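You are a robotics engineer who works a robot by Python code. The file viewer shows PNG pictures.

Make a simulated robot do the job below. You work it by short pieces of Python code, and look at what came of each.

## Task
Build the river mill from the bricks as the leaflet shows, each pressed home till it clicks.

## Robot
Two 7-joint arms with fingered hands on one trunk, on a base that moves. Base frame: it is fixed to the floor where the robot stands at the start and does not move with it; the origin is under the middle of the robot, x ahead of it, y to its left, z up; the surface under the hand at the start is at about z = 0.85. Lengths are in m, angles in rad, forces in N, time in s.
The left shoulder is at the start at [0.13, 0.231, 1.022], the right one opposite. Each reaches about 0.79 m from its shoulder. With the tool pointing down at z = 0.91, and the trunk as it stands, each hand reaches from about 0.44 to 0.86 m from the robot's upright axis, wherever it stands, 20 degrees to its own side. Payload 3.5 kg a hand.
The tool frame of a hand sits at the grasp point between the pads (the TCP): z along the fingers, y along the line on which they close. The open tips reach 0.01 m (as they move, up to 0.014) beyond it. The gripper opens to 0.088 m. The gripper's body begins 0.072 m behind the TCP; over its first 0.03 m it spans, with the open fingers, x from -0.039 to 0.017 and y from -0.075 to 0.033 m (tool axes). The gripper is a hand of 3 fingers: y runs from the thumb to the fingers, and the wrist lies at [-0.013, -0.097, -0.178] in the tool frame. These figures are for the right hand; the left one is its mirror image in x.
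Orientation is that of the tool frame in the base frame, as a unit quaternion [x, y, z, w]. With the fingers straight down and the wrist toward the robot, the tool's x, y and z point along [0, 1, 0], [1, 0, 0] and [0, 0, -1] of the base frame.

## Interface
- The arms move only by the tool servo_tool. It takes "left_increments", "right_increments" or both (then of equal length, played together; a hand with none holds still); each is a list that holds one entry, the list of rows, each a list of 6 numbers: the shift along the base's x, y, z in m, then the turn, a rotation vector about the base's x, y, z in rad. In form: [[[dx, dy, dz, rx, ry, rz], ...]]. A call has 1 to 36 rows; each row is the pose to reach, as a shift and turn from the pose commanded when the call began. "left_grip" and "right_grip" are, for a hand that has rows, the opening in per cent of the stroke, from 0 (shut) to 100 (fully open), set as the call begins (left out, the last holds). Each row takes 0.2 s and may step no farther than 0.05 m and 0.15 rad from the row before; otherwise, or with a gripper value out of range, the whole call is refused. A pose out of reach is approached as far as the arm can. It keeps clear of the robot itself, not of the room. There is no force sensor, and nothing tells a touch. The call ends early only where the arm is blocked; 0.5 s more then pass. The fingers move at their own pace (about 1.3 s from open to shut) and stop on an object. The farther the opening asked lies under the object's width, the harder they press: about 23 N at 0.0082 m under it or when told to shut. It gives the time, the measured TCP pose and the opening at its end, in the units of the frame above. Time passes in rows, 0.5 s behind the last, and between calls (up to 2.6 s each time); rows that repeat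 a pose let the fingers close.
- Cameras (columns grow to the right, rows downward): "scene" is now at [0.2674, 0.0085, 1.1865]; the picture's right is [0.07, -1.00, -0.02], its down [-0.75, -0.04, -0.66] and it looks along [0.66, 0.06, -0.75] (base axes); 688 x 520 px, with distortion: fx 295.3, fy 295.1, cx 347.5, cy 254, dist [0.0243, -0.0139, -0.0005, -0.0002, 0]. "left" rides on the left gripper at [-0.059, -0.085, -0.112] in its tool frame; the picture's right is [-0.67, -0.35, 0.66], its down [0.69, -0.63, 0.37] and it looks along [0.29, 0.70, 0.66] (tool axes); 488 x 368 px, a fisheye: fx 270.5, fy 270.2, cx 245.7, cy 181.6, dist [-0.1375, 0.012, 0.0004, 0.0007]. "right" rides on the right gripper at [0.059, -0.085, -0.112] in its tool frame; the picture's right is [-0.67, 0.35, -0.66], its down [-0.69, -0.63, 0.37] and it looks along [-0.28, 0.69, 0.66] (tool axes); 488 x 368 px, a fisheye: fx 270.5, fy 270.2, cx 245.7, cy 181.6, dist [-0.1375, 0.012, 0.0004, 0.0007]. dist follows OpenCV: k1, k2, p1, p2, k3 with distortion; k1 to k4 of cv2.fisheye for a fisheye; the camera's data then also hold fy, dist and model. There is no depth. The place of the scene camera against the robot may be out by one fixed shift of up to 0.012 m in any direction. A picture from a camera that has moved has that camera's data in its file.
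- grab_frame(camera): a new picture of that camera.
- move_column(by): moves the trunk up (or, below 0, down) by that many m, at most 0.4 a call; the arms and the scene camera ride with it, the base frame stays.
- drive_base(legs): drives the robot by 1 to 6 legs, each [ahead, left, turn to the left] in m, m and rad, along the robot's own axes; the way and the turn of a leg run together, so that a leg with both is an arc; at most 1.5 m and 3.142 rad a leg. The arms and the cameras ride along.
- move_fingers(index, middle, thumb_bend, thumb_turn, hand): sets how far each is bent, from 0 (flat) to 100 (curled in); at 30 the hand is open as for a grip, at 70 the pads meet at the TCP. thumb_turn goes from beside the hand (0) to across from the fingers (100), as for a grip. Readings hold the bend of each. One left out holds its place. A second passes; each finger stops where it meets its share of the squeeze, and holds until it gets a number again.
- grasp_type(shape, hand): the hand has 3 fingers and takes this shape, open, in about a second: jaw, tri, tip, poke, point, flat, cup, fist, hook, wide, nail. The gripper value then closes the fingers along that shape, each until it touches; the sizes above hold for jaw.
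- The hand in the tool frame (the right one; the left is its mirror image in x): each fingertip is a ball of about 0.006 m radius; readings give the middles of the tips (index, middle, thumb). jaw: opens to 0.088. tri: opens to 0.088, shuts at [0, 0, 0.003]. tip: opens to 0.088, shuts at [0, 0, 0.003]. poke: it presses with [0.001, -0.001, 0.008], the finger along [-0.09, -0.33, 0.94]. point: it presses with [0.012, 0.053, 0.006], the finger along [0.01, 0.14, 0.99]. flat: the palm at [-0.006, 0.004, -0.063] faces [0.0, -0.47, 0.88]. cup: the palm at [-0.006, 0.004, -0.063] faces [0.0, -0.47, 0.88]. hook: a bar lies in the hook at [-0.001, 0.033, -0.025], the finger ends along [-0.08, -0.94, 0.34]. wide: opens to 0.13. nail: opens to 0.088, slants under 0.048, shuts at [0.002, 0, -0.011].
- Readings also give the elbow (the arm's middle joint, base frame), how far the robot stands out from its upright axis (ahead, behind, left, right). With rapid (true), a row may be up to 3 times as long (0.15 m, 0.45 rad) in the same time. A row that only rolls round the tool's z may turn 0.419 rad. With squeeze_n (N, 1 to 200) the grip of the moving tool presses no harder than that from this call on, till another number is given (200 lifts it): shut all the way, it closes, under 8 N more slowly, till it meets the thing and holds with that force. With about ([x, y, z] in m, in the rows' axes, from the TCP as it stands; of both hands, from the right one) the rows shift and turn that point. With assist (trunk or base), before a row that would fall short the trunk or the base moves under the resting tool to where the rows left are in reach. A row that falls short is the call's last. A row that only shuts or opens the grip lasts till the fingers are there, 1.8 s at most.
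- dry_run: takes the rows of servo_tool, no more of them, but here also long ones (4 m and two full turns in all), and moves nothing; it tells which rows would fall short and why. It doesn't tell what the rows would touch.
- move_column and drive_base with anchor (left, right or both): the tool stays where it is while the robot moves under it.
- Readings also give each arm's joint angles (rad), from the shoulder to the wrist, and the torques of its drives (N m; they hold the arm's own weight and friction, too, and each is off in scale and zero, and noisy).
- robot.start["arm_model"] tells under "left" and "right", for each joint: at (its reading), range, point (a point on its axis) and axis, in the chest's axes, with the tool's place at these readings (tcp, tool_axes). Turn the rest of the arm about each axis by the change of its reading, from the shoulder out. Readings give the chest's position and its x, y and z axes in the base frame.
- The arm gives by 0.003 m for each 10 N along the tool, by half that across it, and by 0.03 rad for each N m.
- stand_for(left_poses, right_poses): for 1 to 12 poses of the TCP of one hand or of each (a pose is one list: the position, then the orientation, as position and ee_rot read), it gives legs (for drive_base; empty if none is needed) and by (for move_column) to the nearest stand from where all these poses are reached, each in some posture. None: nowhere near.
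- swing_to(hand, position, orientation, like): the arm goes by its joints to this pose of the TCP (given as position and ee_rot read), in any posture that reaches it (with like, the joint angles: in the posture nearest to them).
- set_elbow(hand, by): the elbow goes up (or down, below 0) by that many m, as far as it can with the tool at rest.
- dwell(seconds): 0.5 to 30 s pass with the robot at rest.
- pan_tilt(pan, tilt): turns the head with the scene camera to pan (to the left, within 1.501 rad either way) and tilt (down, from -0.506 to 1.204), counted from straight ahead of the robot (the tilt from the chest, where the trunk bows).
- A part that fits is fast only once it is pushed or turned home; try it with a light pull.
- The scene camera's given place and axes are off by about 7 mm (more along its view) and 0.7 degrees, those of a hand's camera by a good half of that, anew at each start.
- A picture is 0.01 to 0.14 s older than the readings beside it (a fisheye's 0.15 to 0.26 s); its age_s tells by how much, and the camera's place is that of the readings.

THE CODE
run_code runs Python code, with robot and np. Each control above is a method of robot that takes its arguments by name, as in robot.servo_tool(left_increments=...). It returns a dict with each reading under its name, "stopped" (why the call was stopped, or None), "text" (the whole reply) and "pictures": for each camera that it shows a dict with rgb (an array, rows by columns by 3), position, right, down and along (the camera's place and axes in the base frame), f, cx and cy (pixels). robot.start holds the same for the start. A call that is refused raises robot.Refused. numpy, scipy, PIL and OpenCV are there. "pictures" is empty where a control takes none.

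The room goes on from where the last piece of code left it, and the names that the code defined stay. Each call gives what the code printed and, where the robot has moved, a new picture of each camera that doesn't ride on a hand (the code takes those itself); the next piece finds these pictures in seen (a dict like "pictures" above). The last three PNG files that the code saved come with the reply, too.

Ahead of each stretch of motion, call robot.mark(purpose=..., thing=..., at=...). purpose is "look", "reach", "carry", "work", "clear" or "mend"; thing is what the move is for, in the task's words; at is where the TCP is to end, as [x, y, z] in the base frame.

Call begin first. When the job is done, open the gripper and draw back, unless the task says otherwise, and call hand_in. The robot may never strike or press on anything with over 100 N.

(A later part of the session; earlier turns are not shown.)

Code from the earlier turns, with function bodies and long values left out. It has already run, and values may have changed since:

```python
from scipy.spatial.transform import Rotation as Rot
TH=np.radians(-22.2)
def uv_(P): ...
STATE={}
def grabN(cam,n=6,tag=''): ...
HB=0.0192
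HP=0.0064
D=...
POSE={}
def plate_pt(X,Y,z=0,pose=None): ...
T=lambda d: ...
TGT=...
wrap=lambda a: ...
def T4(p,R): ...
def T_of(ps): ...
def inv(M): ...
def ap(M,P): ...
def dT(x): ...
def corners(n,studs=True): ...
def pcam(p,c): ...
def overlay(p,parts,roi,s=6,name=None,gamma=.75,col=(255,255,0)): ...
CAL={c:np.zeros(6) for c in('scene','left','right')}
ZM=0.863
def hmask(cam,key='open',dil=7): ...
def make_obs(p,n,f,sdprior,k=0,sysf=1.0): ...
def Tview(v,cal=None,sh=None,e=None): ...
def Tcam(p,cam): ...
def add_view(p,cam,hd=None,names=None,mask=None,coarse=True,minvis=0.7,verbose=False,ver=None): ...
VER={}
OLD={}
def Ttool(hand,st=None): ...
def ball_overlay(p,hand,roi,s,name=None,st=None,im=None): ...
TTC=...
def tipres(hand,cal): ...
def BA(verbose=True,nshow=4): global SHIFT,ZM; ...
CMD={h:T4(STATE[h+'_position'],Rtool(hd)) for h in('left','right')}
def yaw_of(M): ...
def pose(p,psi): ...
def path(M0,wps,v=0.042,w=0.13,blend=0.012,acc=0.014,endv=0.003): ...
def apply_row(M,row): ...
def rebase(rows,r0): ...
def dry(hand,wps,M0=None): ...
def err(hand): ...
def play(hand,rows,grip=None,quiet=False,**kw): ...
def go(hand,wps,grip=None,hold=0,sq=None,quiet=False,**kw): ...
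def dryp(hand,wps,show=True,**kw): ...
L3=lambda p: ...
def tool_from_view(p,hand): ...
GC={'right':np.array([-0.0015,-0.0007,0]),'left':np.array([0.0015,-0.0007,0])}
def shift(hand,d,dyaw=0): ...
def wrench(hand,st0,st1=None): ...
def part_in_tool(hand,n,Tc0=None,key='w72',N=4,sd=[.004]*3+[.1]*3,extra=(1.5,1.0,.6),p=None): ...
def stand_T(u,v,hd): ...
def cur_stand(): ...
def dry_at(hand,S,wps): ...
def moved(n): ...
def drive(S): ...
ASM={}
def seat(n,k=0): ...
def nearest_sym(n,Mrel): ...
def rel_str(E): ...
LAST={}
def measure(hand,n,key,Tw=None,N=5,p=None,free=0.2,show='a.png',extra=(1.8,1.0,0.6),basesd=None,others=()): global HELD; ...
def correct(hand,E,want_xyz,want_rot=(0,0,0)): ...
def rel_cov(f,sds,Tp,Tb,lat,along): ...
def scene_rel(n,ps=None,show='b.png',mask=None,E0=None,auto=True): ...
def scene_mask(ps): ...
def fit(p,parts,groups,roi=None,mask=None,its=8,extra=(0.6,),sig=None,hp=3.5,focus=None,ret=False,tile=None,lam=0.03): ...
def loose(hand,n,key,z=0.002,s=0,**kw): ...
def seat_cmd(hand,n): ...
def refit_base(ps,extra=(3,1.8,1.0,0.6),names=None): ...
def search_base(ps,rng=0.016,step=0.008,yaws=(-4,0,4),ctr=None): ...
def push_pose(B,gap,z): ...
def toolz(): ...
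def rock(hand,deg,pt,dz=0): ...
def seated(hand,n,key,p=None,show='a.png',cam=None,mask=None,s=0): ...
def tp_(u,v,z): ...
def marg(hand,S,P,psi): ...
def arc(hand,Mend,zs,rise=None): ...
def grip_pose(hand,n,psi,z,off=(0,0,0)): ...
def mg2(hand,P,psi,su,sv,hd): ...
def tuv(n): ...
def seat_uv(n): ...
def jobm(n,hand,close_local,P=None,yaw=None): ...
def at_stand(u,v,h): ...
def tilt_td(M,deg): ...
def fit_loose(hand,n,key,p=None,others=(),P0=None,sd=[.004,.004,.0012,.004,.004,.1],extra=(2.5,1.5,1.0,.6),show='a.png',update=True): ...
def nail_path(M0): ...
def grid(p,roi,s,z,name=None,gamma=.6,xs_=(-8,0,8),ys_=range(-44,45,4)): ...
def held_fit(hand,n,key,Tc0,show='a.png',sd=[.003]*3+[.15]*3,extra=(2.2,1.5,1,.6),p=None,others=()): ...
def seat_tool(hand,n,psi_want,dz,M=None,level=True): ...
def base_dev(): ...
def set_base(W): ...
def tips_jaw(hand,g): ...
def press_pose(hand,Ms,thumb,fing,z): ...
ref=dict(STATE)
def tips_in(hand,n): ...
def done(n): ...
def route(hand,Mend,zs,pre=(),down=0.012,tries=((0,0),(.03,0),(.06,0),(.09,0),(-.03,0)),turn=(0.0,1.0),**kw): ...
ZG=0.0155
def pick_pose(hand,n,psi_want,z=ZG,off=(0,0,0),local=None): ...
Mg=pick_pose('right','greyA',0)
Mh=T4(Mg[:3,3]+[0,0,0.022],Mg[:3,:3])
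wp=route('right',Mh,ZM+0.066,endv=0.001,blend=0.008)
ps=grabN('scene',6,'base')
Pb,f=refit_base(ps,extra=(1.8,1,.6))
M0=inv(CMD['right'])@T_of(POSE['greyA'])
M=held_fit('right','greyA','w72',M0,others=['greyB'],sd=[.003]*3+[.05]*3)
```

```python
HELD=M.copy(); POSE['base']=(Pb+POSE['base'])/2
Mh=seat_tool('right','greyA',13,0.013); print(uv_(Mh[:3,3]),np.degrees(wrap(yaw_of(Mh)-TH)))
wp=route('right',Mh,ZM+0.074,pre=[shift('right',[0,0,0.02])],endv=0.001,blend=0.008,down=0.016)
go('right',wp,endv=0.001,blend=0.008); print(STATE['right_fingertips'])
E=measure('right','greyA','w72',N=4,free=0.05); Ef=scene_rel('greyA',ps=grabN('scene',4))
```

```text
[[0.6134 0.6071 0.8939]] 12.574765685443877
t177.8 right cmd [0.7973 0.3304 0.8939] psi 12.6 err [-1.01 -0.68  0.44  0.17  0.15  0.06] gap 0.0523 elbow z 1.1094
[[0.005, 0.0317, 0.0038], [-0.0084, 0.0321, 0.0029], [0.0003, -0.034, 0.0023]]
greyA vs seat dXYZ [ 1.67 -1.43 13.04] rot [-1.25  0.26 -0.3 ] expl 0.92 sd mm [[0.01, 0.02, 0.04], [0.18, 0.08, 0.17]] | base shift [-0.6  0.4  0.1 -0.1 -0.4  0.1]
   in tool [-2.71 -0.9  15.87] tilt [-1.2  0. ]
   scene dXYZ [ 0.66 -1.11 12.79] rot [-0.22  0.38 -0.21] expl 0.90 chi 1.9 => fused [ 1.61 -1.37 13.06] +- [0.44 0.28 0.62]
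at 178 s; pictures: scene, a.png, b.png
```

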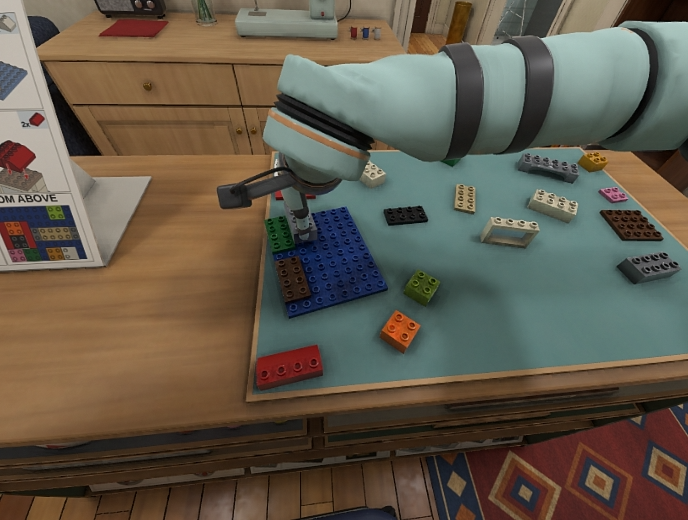

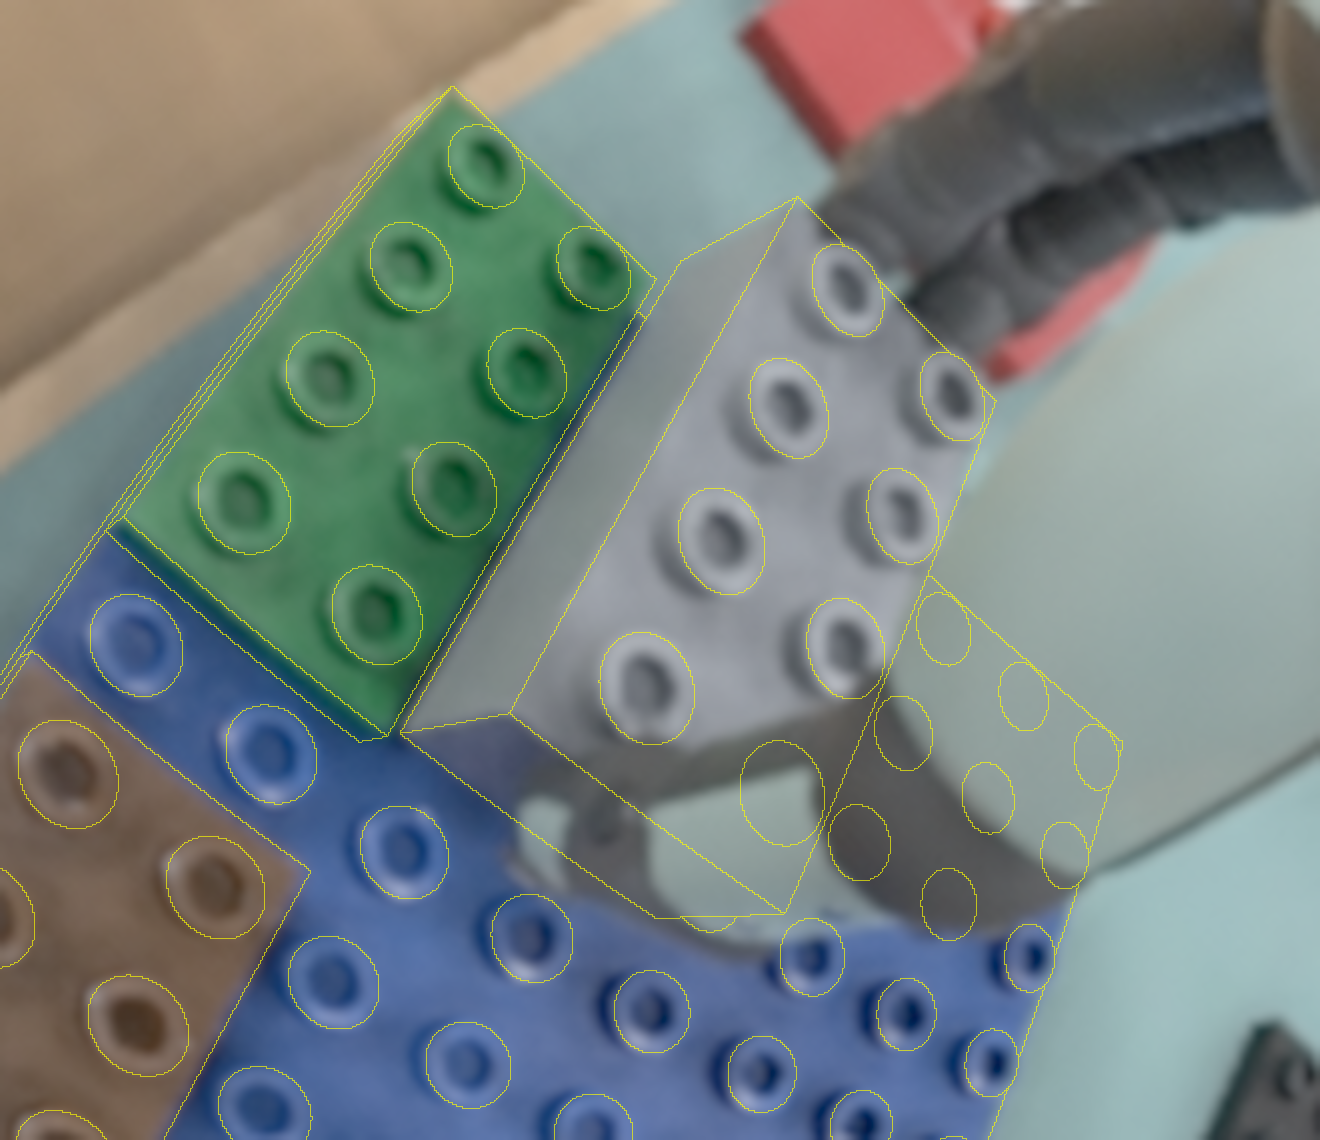

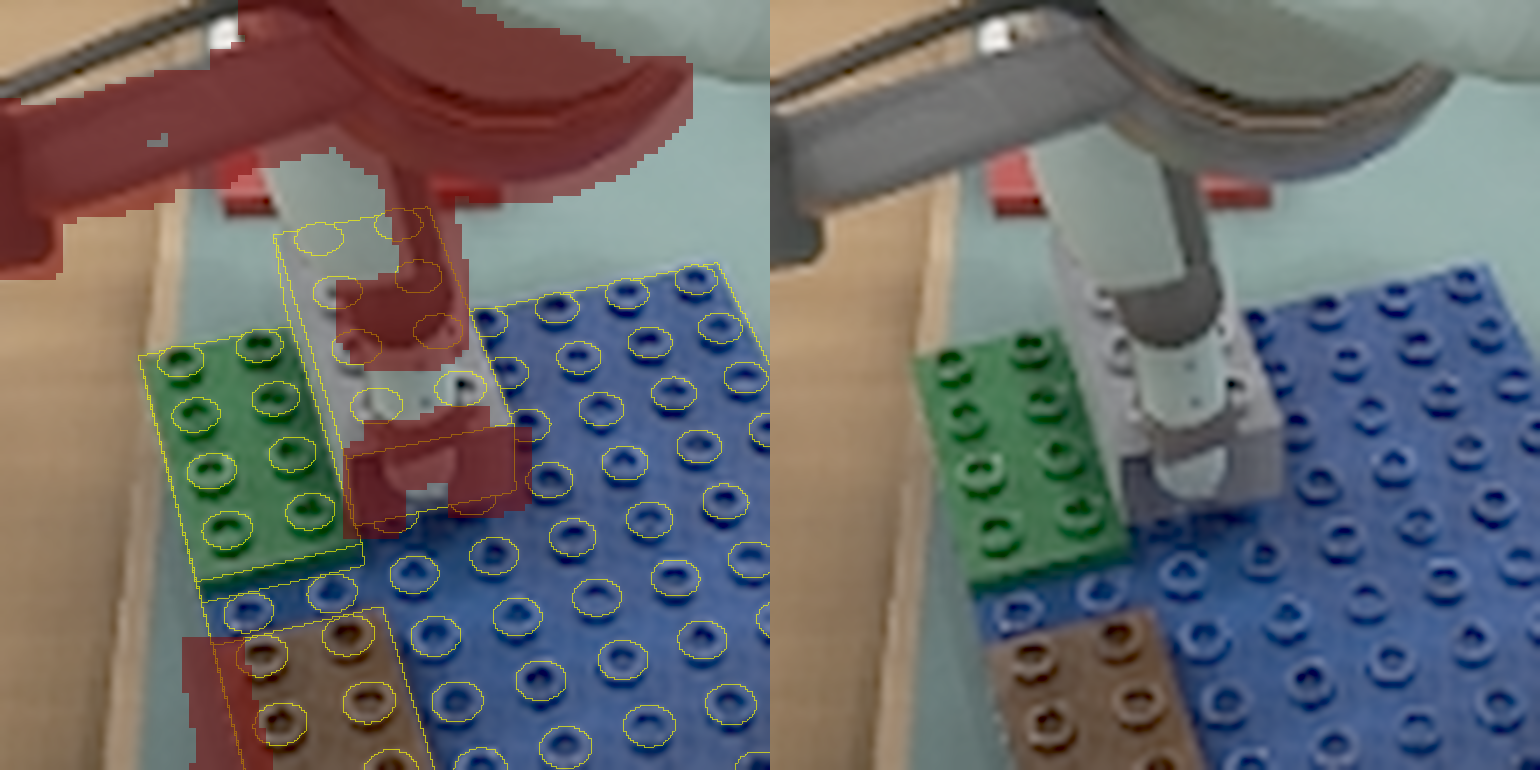

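```python
def avgE(Ef):
    E2=Ef.copy(); r=(Rot.from_matrix(LAST['E'][:3,:3]).as_rotvec()*0.7+Rot.from_matrix(LAST['Es'][:3,:3]).as_rotvec()*0.3); E2[:3,:3]=Rot.from_rotvec(r).as_matrix(); return E2
Ea=avgE(Ef); Ea[0,3]-=0.0002
go('right',[correct('right',Ea,[0,0.0005,0.009]),correct('right',Ea,[0,0.0002,0.0052])],v=0.005,endv=0.0008,blend=0.001); ref=dict(STATE)
E=measure('right','greyA','w72',N=4,free=0.05); Ef=scene_rel('greyA',ps=grabN('scene',4),show=None)
```

```text
t178.7 right cmd [0.7986 0.3289 0.886 ] psi 12.8 err [-0.17  1.24 -0.15  0.37  0.18  0.1 ] gap 0.0523 elbow z 1.1046
greyA vs seat dXYZ [-0.78  0.77  5.65] rot [-0.51 -0.13 -0.13] expl 0.93 sd mm [[0.01, 0.02, 0.03], [0.19, 0.1, 0.18]] | base shift [ 0.2 -0.9 -1.6 -0.2 -0.2  0.1]
   in tool [-2.77 -0.78 15.96] tilt [-1.3 -0.1]
   scene dXYZ [-1.75  0.61  4.71] rot [ 0.35 -0.5  -0.19] expl 0.90 chi 0.7 => fused [-0.61  0.6   5.91] +- [0.44 0.29 0.61]
at 179 s; pictures: scene, a.png
```

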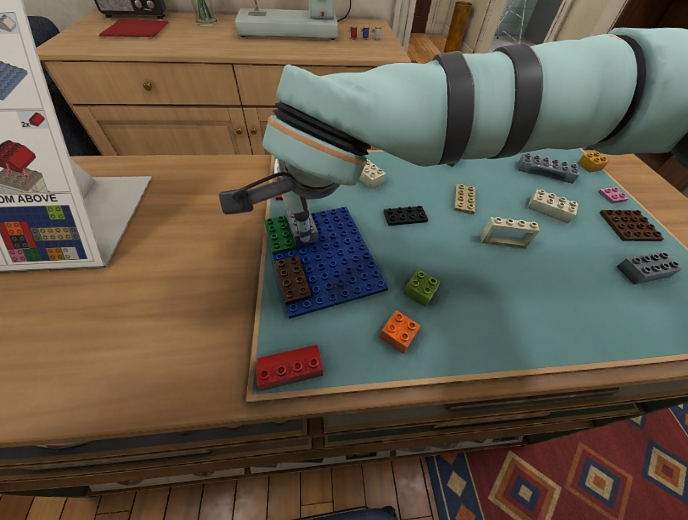

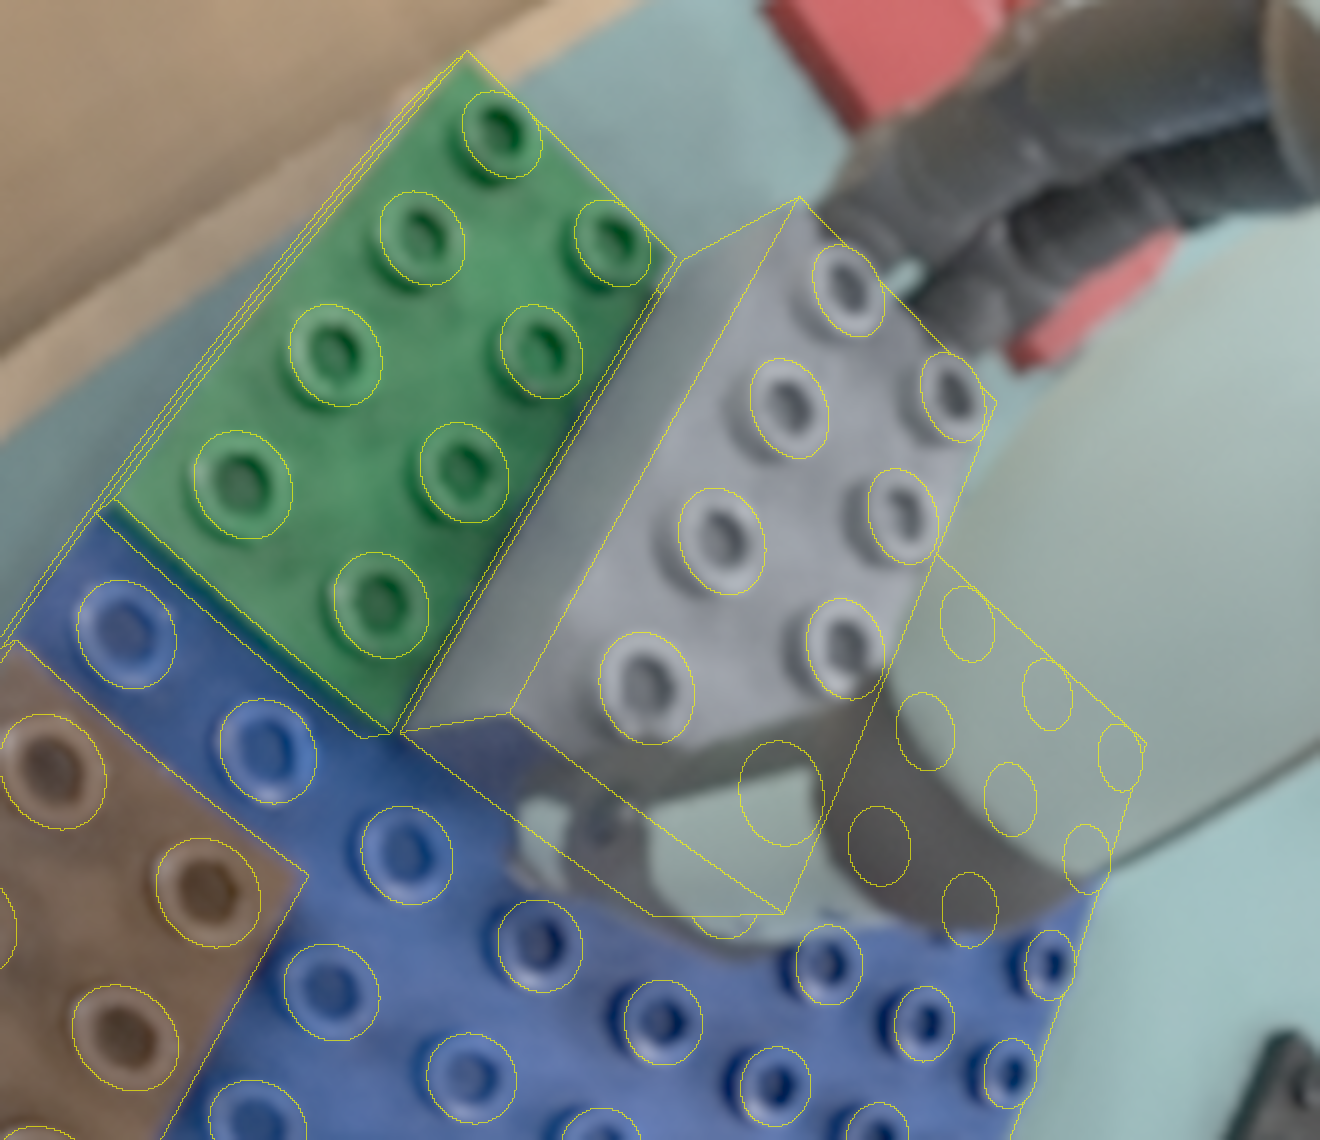

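```python
Ea=avgE(Ef)
robot.mark(purpose='work',thing='grey 2x4 brick (press home)',at=L3(plate_pt(2,3,ZG)))
go('right',[correct('right',Ea,[-0.0001,0.0001,0.0042]),correct('right',Ea,[-0.0001,0.0001,-0.0015])],v=0.0025,endv=0.001,blend=0.0005); print('F',wrench('right',ref).round(1),STATE['right_fingertips'])
E=measure('right','greyA','w72',N=4,free=0.05); Ef=scene_rel('greyA',ps=grabN('scene',4),show=None)
```

```text
t179.8 right cmd [0.7981 0.3295 0.8785] psi 13.0 err [ 0.42  1.09  1.77  0.29 -0.08  0.44] gap 0.0528 elbow z 1.1067
F [0.5 0.3 6.1] [[0.005, 0.0317, 0.0038], [-0.0087, 0.0329, 0.0029], [-0.0006, -0.0325, 0.0014]]
greyA vs seat dXYZ [-6.03  1.66 -5.62] rot [-4.48  3.33  1.74] expl 0.91 sd mm [[0.01, 0.02, 0.03], [0.33, 0.27, 0.34]] | base shift [-0.5  1.5  0.3 -0.1 -0.2  0. ]
   in tool [-5.3   5.06 21.47] tilt [-5.5 -3. ]
   scene dXYZ [-8.6   0.28 -2.98] rot [-3.27  2.97  1.04] expl 0.90 chi 41.8 => fused [-4.94  0.58 -3.5 ] +- [0.54 0.34 0.7 ]
at 180 s; pictures: scene, a.png
```

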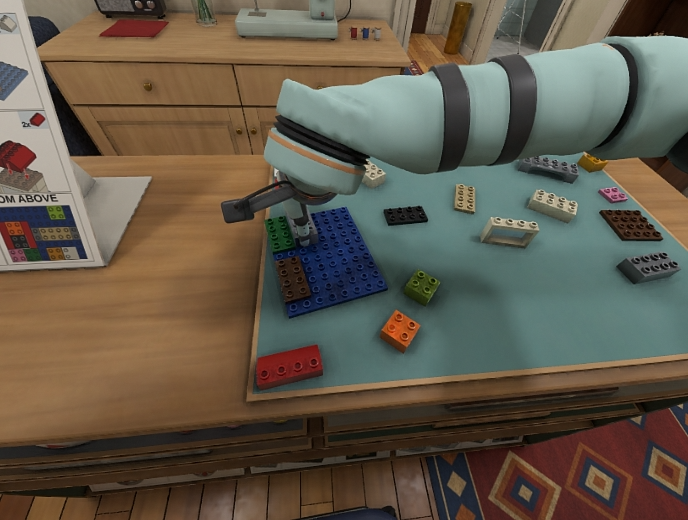

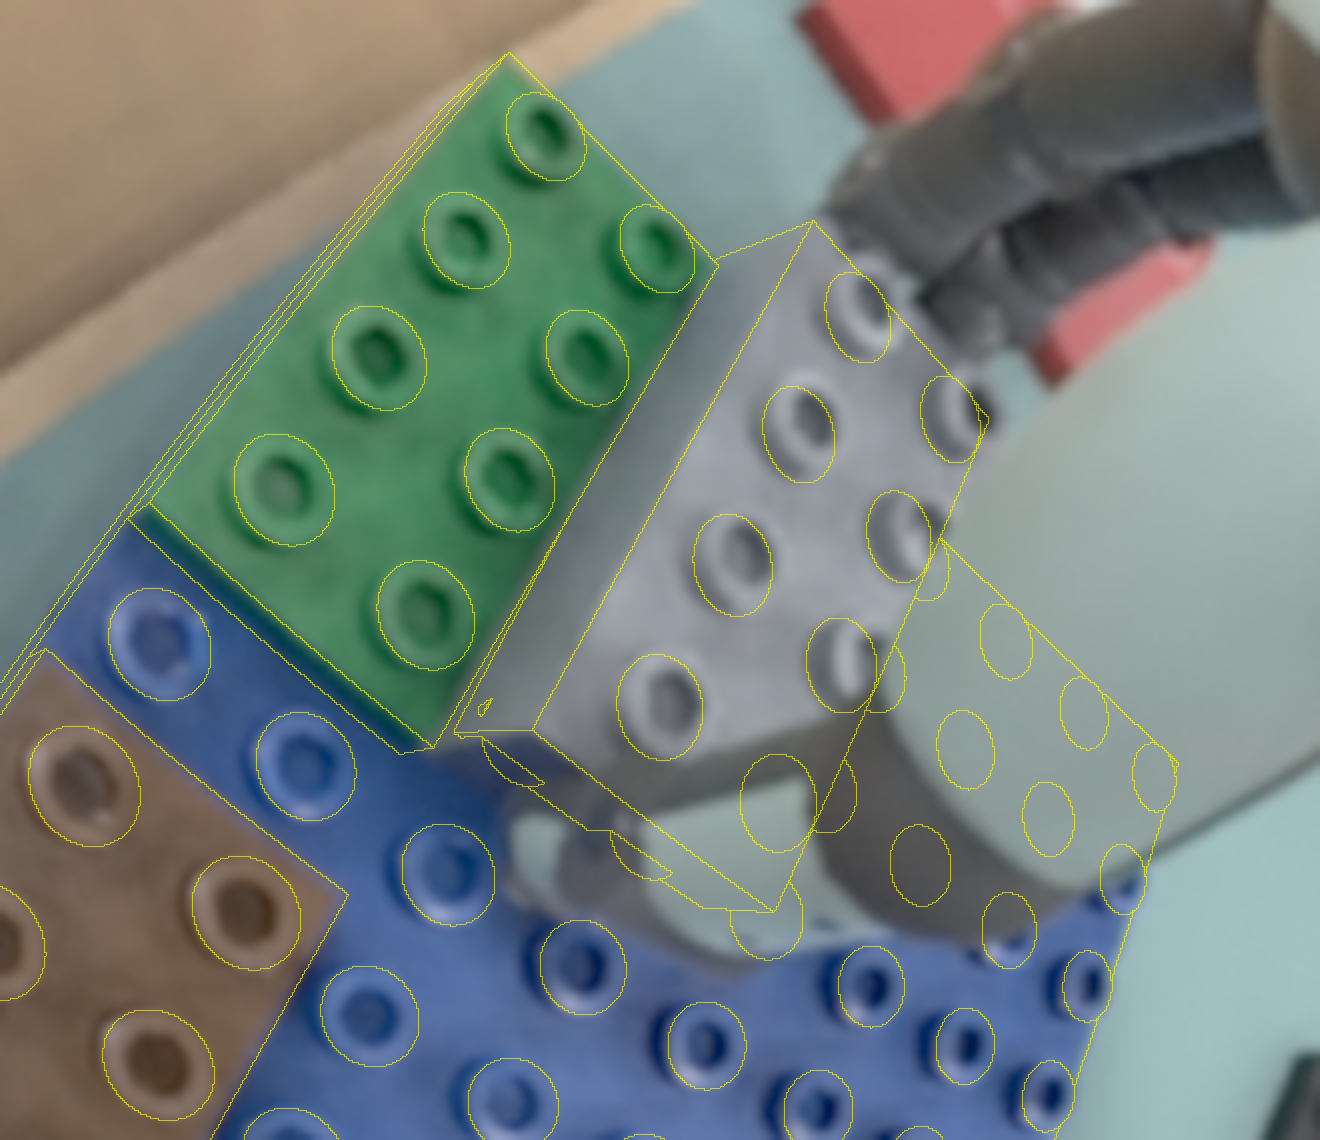

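```python
pr=LAST['p']; ps=LAST['ps']
E=loose('right','greyA','w72',z=0.002,p=pr,free=0.05,extra=(1.5,1,.6)); Ef=scene_rel('greyA',ps=ps,show=None); print('in tool',LAST['Tp_tool'][:3,3]*1e3, tips_in('right','greyA'))
z=seated('right','greyA','w72',p=pr,show=None)
```

```text
greyA vs seat dXYZ [ 0.24 -0.59  3.55] rot [-0.55 -0.04  0.26] expl 0.93 sd mm [[0.01, 0.02, 0.03], [0.22, 0.12, 0.2]] | base shift [-0.   0.1 -0.3  0.1 -0.1  0. ]
   scene dXYZ [-0.8  -0.29  2.79] rot [-0.45 -0.09  0.73] expl 0.91 chi 0.4 => fused [ 0.14 -0.51  3.46] +- [0.47 0.3  0.62]
in tool [-3.2377 -1.1687 12.2214] [[-32.6, -8.9, 12.0], [-33.8, 4.8, 13.1], [31.6, -3.5, 14.2]]
greyA [right] corner gaps mm [-0.83  0.14  0.18 -0.8 ] mean -0.33 +-0.10 expl 0.79
at 180 s; pictures: a.png
```

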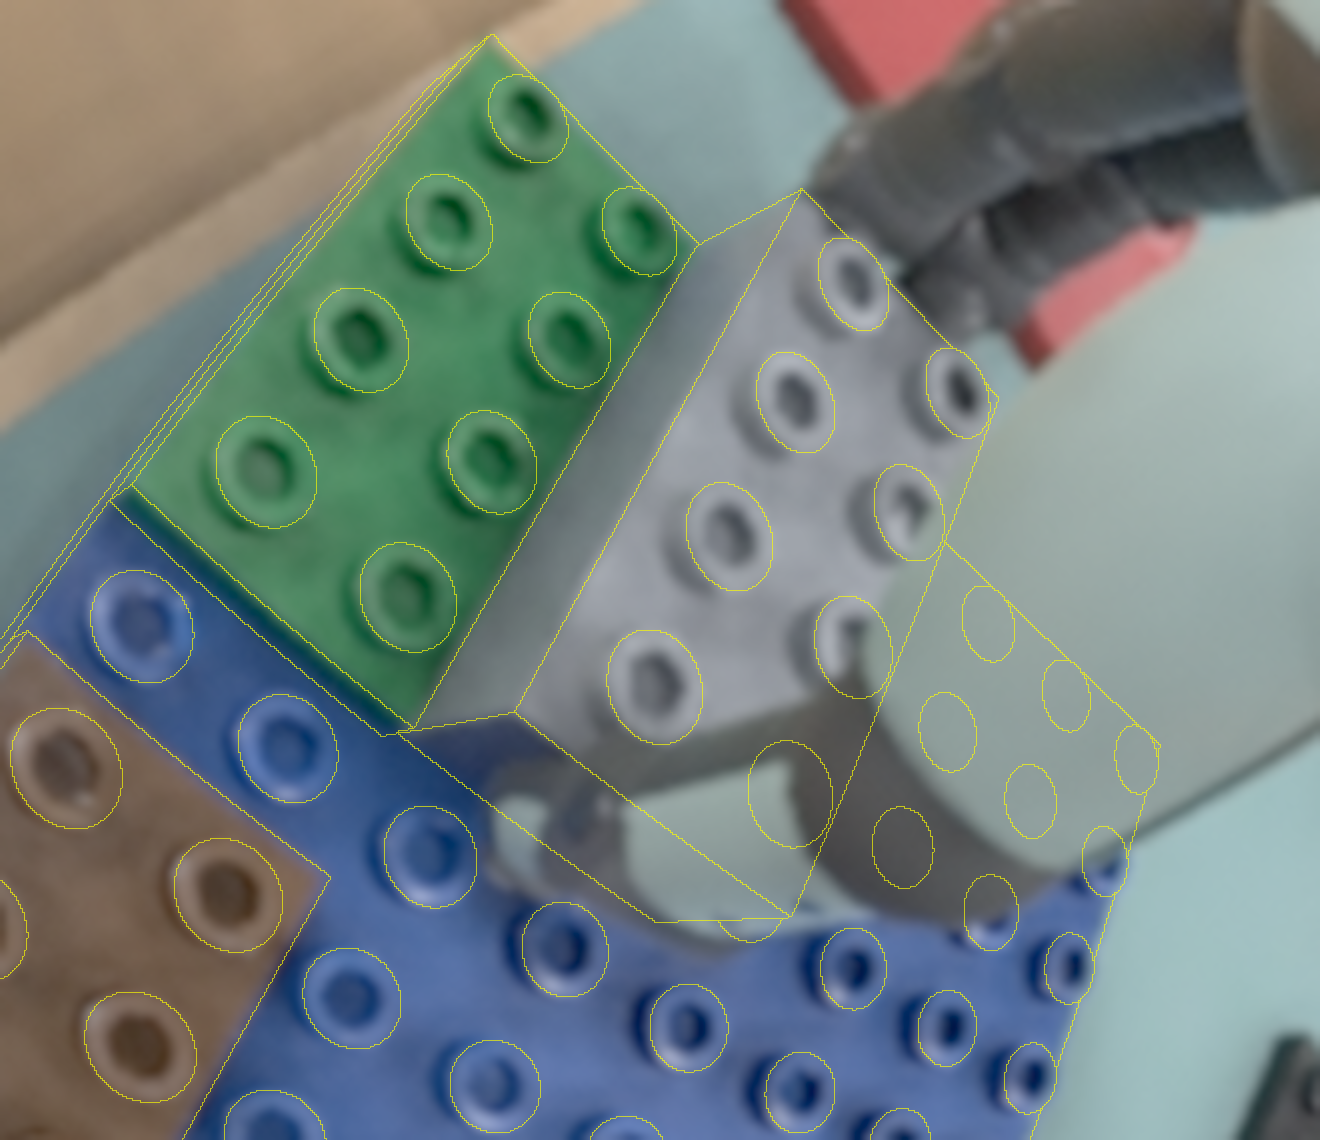

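```python
play('right',[[0]*6],grip=53,squeeze_n=11); print('F',wrench('right',ref).round(1),STATE['right_fingertips'],STATE['right_bend'])
E=loose('right','greyA','w72',z=0.003,N=3,free=0.05,extra=(1.5,1,.6)); print('in tool',LAST['Tp_tool'][:3,3]*1e3, tips_in('right','greyA'))
```

```text
t180.4 right cmd [0.7981 0.3295 0.8785] psi 13.0 err [ 0.32  0.99  1.77  0.38 -0.    0.44] gap 0.0525 elbow z 1.1067
F [1.6 0.2 5.8] [[0.005, 0.0317, 0.0038], [-0.0087, 0.0329, 0.0029], [-0.0002, -0.0322, 0.003]] [46.0, 46.0, 46.0, 100.0]
greyA vs seat dXYZ [-0.24  0.14  3.02] rot [0.43 0.31 0.22] expl 0.93 sd mm [[0.01, 0.02, 0.03], [0.26, 0.17, 0.24]] | base shift [ 0.   0.  -0.1 -0.  -0.  -0. ]
in tool [-3.9149 -0.51   11.9371] [[-32.5, -8.8, 11.1], [-33.6, 4.9, 12.2], [31.5, -3.8, 11.8]]
at 180 s; pictures: scene, a.png
```

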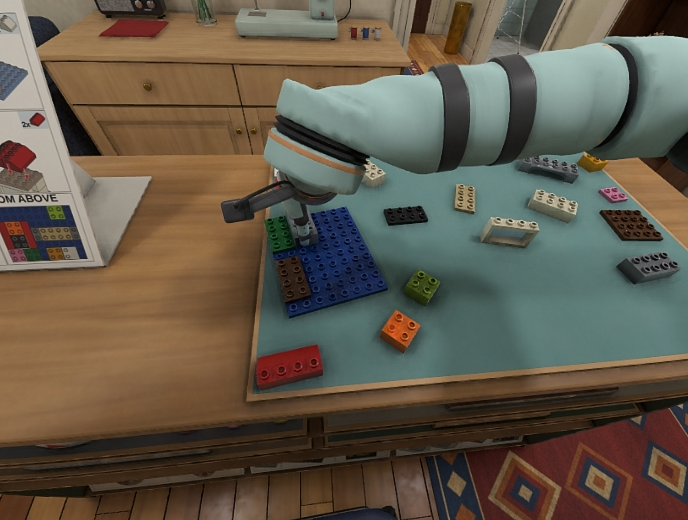

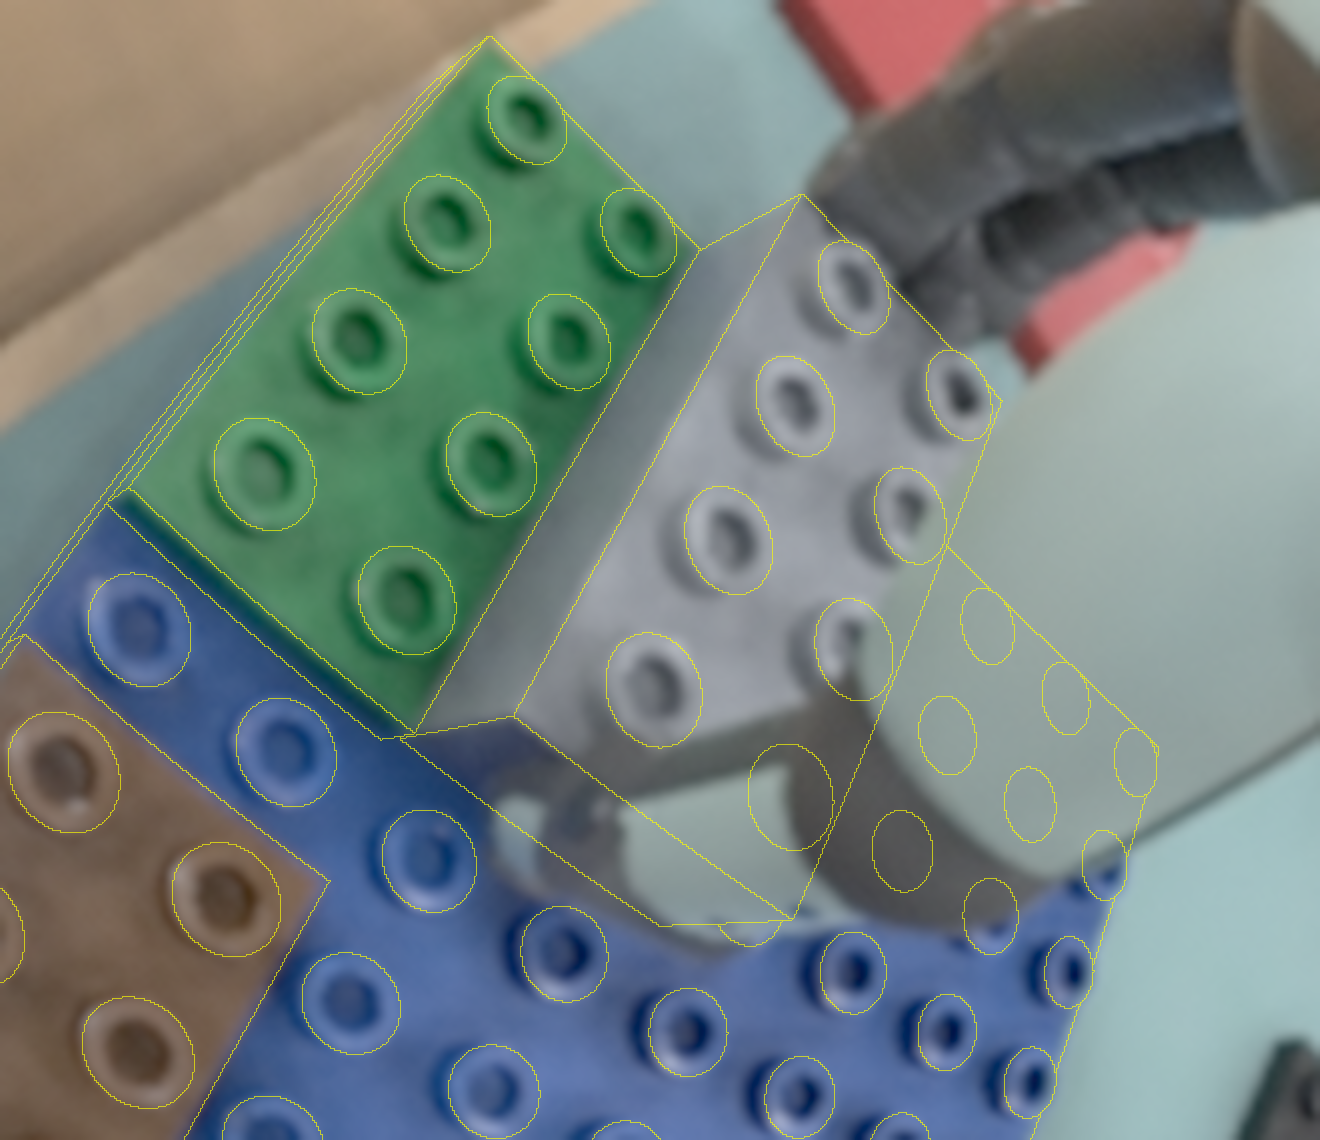

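```python
def top_of(n): return {'window':2*HB}.get(n,D[n][3])
Sc=seat_cmd('right','greyA'); print('seat z cmd',Sc[2,3]-ZM)
Sc[2,3]=ZM+HP+TGT['greyA'][2]
Mp,g=press_pose('right',Sc,[.024,.008],[-.024,0],top_of('greyA')+0.0037+0.006+0.003+0.003)
z0=CMD['right'][2,3]; zc=Mp[2,3]-z0; print(zc,g)
play('right',[[0,0,.0015,0,0,0],[0,0,.004,0,0,0],[0,0,.016,0,0,0],[0,0,zc+0.001,0,0,0]],grip=80,squeeze_n=200)
go('right',[Mp],grip=g,v=0.004,w=0.07,endv=0.001); ref=dict(STATE)
E=loose('right','greyA','w36',z=0.003,N=3,free=0.05,extra=(1.5,1,.6)); print(tips_in('right','greyA')); base_dev()
```

```text
seat z cmd 0.004829843759236785
0.024398151969544646 41.175134866202804
t181.5 right cmd [0.7981 0.3295 0.9039] psi 13.0 err [-0.58 -0.51 -0.23  0.38 -0.    0.44] gap 0.0705 elbow z 1.1199
t182.8 right cmd [0.796  0.3227 0.9029] psi 24.6 err [-1.7   1.08 -0.83 -0.08  0.08  0.21] gap 0.0334 elbow z 1.1087
greyA vs seat dXYZ [-0.21  0.03  2.76] rot [0.16 0.13 0.12] expl 0.91 sd mm [[0.01, 0.02, 0.04], [0.2, 0.11, 0.2]] | base shift [ 0.   0.  -0.1 -0.1 -0.1 -0. ]
[[-18.2, -5.6, 34.5], [-22.6, 8.2, 33.9], [23.3, 7.8, 34.2]]
base off: mm [-0.  -0.3  2.2] deg [-0.13 -0.36  0.05]
at 183 s; pictures: scene, a.png
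```

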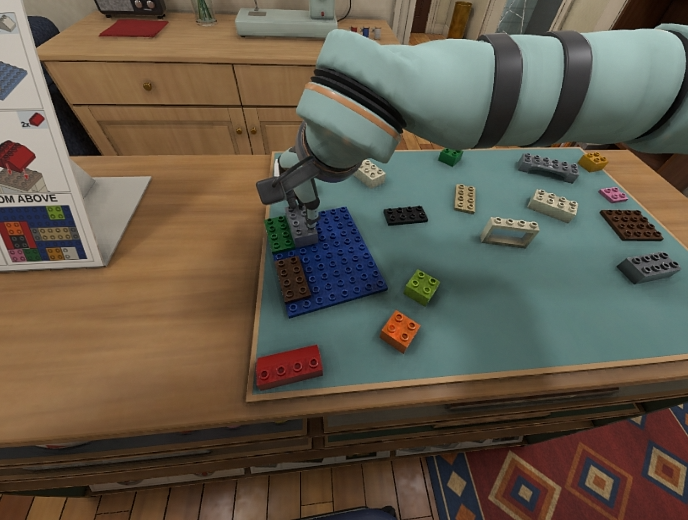

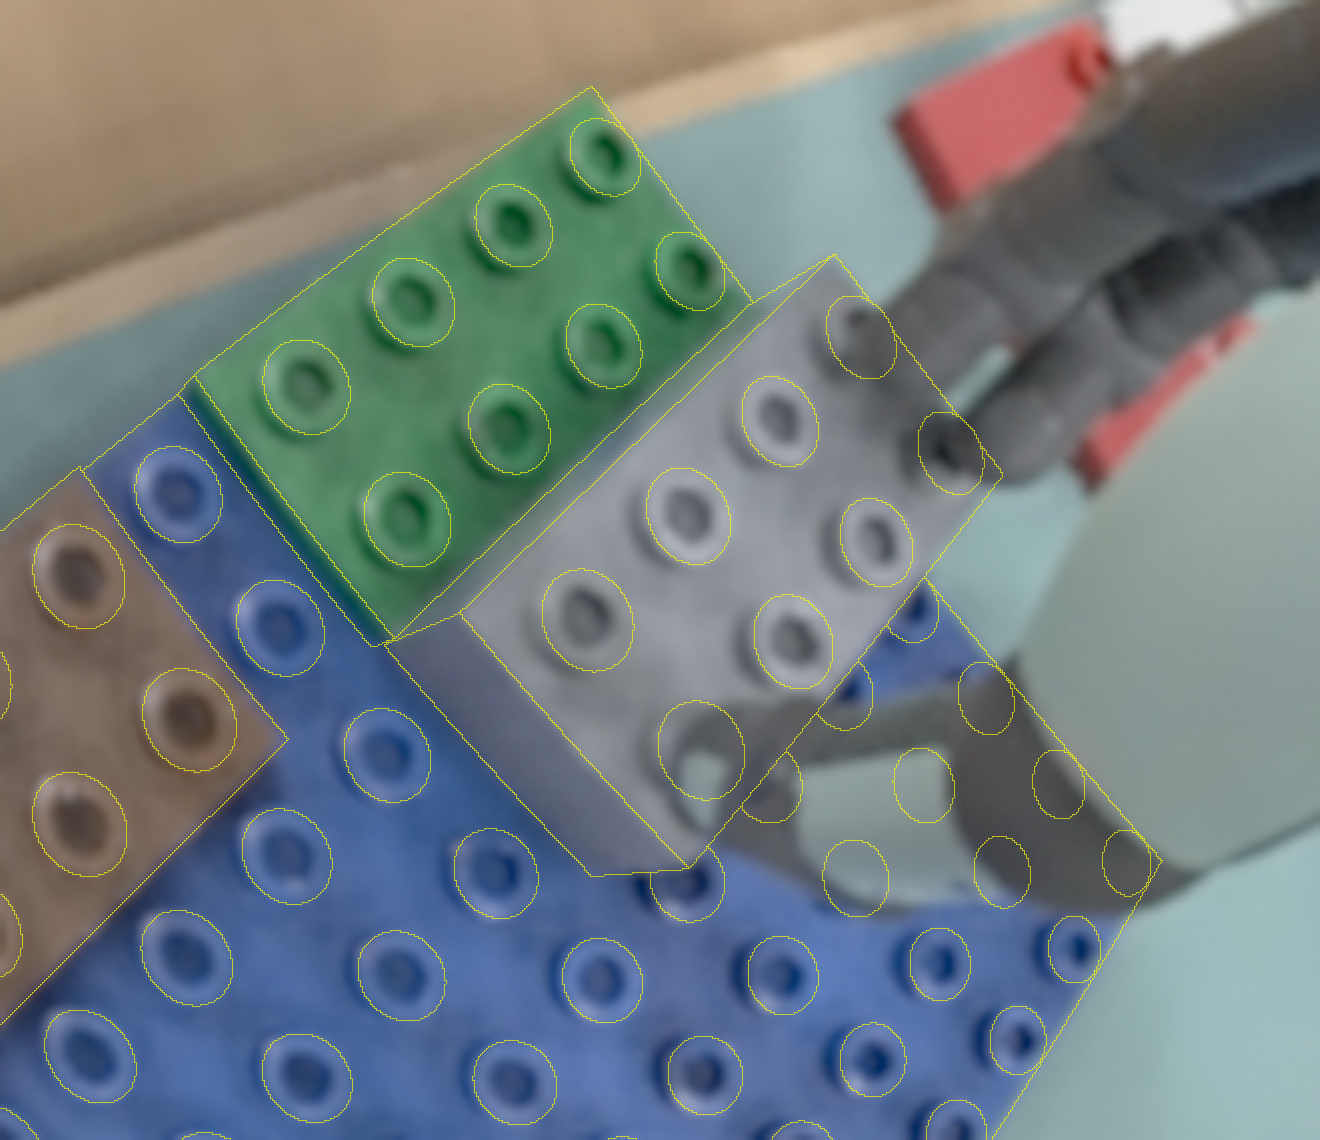

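```python
def check_home(hand,n,key,p=None,show='a.png',cam=None):
    """corner gaps, from the better of two starts (home, and 2.8 mm above)"""
    cam=cam or hand; p=p or grabN(cam,4,'home '+n); Ti=inv(Tcam(p,cam)); Tb=Ti@T_of(POSE['base']); S0=T4(seat(n)[:3,3],np.eye(3))
    mask=hmask(hand,key,9) if cam!='scene' else scene_mask(p); rest=lambda Tb:[('base',Tb)]+[(m,Tb@A) for m,A in ASM.items() if m!=n]; out=[]
    for z0 in (0,0.0028):
        parts=rest(Tb)+[(n,Tb@T4([0,0,z0],np.eye(3))@seat(n))]; k=len(parts)-1
        f=fit(p,parts,[dict(idx=list(range(k+1)),T=Tb@S0,sd=[.003,.003,.0015,.002,.002,.02])],mask=mask,extra=(1.8,1.0),its=5); parts=f['parts']
        f=fit(p,parts,[dict(idx=list(range(k)),T=parts[0][1]@S0,sd=[.002,.002,.001,.002,.002,.01])],mask=mask,extra=(0.6,),its=6); B=f['parts'][0][1]
        parts=f['parts'][:k]+[(n,B@T4([0,0,z0],np.eye(3))@seat(n))]
        f2=fit(p,parts,[dict(idx=[k],T=parts[k][1],sd=[.00008,.00008,.003,.05,.05,.001])],mask=mask,extra=(1.0,0.6),its=7)
        out.append((f2['expl'],ap(inv(B@seat(n))@f2['parts'][k][1],corners(n)[:4])[:,2]*1e3,B,f2))
    e,z,B,f2=max(out,key=lambda o:o[0]); print(f"{n} [{cam}] corner gaps mm",z.round(2),f"mean {z.mean():.2f} expl {e:.2f} (other start: {min(out,key=lambda o:o[0])[1].mean():.2f}, {min(o[0] for o in out):.2f})")
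    if cam!='scene': LAST.update(Tb_tool=TTC[hand]@dT(CAL[hand])@B,S0=S0,Tb_world=Tcam(p,cam)@B,p=p)
    if show:
        parts=rest(B)+[(n,B@seat(n))]; c=pcam(p,parts[-1][1][:3,3])[0].astype(int); H,W=p['rgb'].shape[:2]; r=(110,95) if cam!='scene' else (60,55)
        x0=int(np.clip(c[0]-r[0],0,W-2*r[0])); y0=int(np.clip(c[1]-r[1]-10,0,H-2*r[1])); overlay(p,parts,(x0,y0,x0+2*r[0],y0+2*r[1]),4 if cam!='scene' else 7,show,gamma=.55)
    return z
go('right',[shift('right',[0,0,-0.0128])],v=0.003,endv=0.001,acc=0.003); print('F',wrench('right',ref).round(1))
z=check_home('right','greyA','w36'); print(tips_in('right','greyA')); base_dev()
```

```text
t184.1 right cmd [0.796  0.3227 0.8901] psi 24.6 err [-0.9   1.18  7.67  0.09 -0.24  0.29] gap 0.0378 elbow z 1.1035
F [ 1.4  0.5 18. ]
greyA [right] corner gaps mm [ 0.18  2.8   2.59 -0.03] mean 1.38 expl 0.95 (other start: 1.40, 0.95)
[[-21.9, -6.8, 29.5], [-24.6, 7.7, 29.6], [24.9, 8.3, 30.4]]
base off: mm [-0.2  0.4 -0.5] deg [-0.11 -0.26  0.08]
at 184 s; pictures: scene, a.png
```

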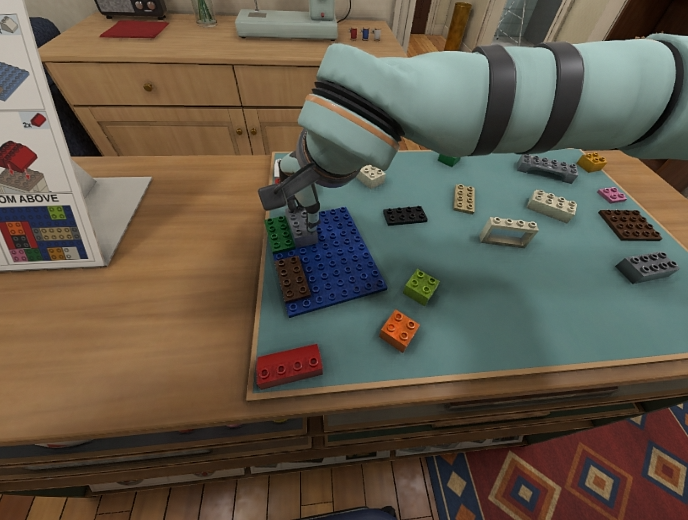

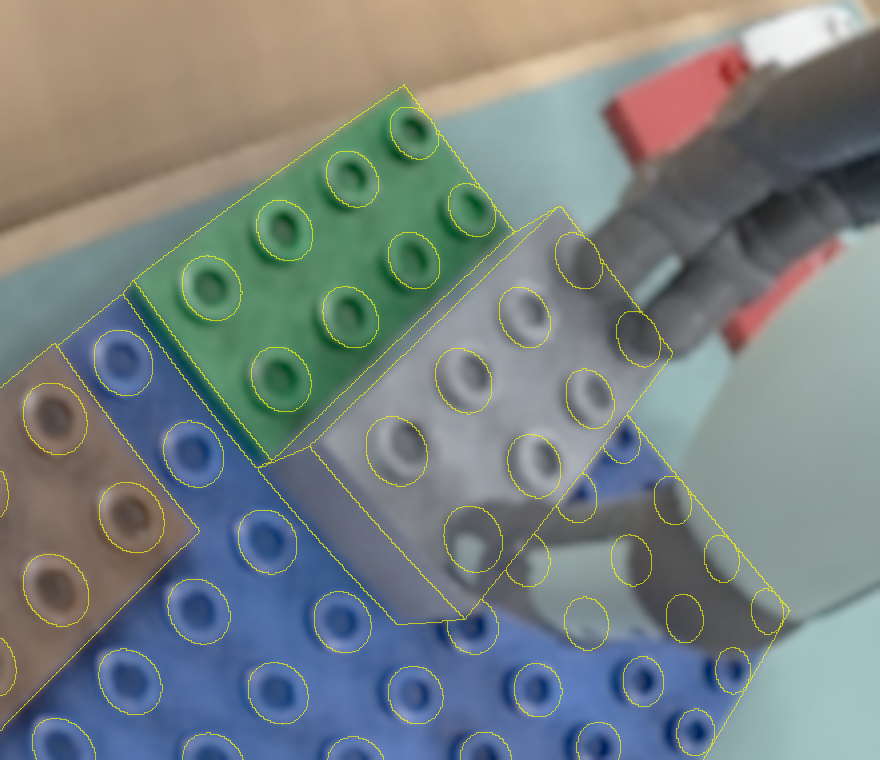

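```python
go('right',[rock('right',3.0,[0,0.024,0.009],dz=0.0015)],v=0.003,w=0.03,endv=0.0005); print('F',wrench('right',ref).round(1))
z=check_home('right','greyA','w36'); print(tips_in('right','greyA')); base_dev()
```

```text
t185.2 right cmd [0.7956 0.3227 0.8874] psi 24.6 err [-0.66 -0.2   7.84  0.18 -0.32  0.46] gap 0.0378 elbow z 1.1018
F [-0.5  0.1 21.2]
greyA [right] corner gaps mm [ 0.19 -0.17 -0.18  0.18] mean 0.00 expl 0.95 (other start: 2.10, 0.84)
[[-21.4, -6.7, 28.7], [-24.1, 7.7, 28.7], [25.3, 8.4, 26.8]]
base off: mm [-1.3  1.2  1. ] deg [-0.09 -0.41 -0.02]
at 185 s; pictures: scene, a.png
```

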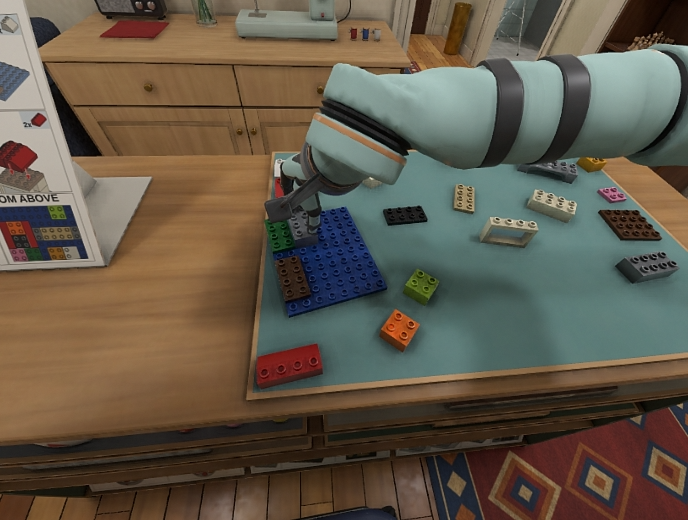

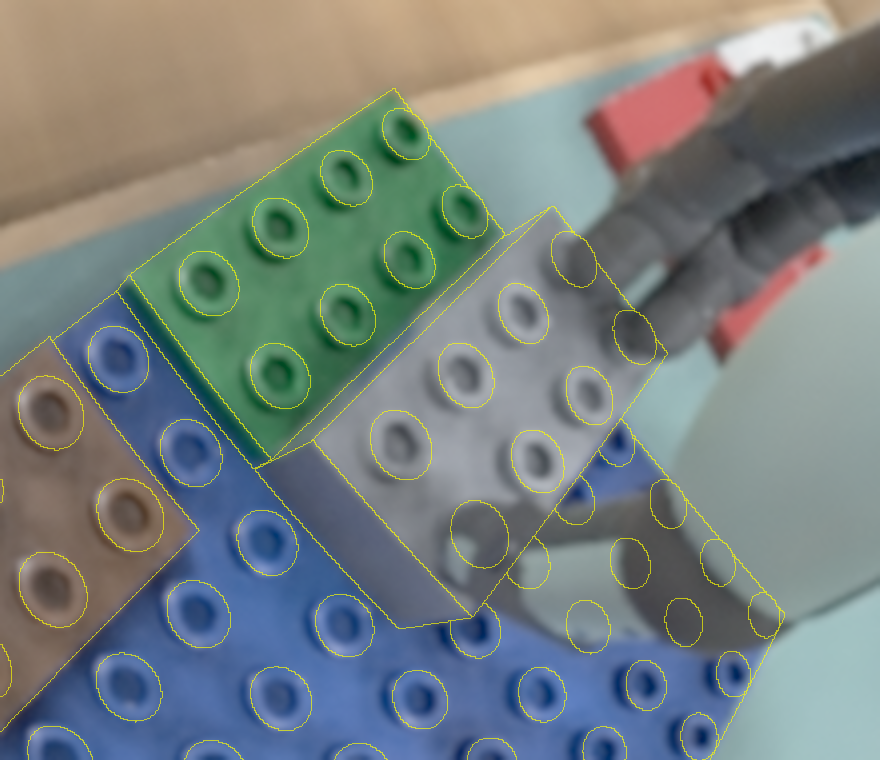

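```python
def lift_off(hand,thing,dz=0.022):
    robot.mark(purpose='clear',thing=thing,at=L3(CMD[hand][:3,3]+[0,0,dz]))
    go(hand,[pose(CMD[hand][:3,3]+[0,0,dz],yaw_of(CMD[hand]))],v=0.015,acc=0.012,endv=0.012,quiet=True)
def reach(hand,n,thing,Mg,grip,zs=0.066,down=0.026,**kw):
    robot.mark(purpose='reach',thing=thing,at=L3(Mg[:3,3]))
    wp=route(hand,Mg,ZM+zs,down=down,endv=0.001,blend=0.006,**kw); go(hand,wp,grip=grip,sq=200,endv=0.001,blend=0.006)
def close_on(hand,n,grip,sq,key,others=()):
    global HELD
    M0=inv(CMD[hand])@T_of(POSE[n]); play(hand,[[0]*6],grip=grip,squeeze_n=sq)
    HELD=held_fit(hand,n,key,M0,others=others,sd=[.003]*3+[.05]*3,extra=(1.8,1,.6))
set_base(LAST['Tb_world']); done('greyA')
lift_off('right','grey 2x4 brick')
Mg=pick_pose('right','greyB',-83,z=0.0155)
reach('right','greyB','second grey 2x4 brick',Mg,88)
M,Wc=fit_loose('right','greyB','w72',sd=[.004,.004,.002,.004,.004,.05],extra=(1.8,1,.6),show=None)
close_on('right','greyB',56,9,'w72')
```

```text
done: ['greenP', 'brownP', 'greyA']
t191.2 right cmd [ 0.5251 -0.0758  0.8743] psi -82.7 err [-0.13  0.05 -0.43  0.11 -0.01  0.42] gap 0.0773 elbow z 1.1016
greyB in tool [-1.5 -2.3 15.3] table [0.513  0.1292 0.8592] yaw -82.7 cmd frame [0.513  0.1303 0.8591] expl 0.88 moved [-0.5 -0.2  0.4 -0.1 -0.1  0. ]
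t192.5 right cmd [ 0.5251 -0.0758  0.8743] psi -82.7 err [-0.03 -0.05 -0.33  0.11 -0.01  0.42] gap 0.0534 elbow z 1.1016
greyB in tool mm [-2.07 -0.05 15.54] up axis deg [0.3 0.1] x axis 89.4 expl 0.88 tips in part [[31.8, 6.3, 12.7], [32.3, -7.3, 12.4], [-32.6, 2.9, 13.4]]
at 193 s; pictures: scene, a.png
```

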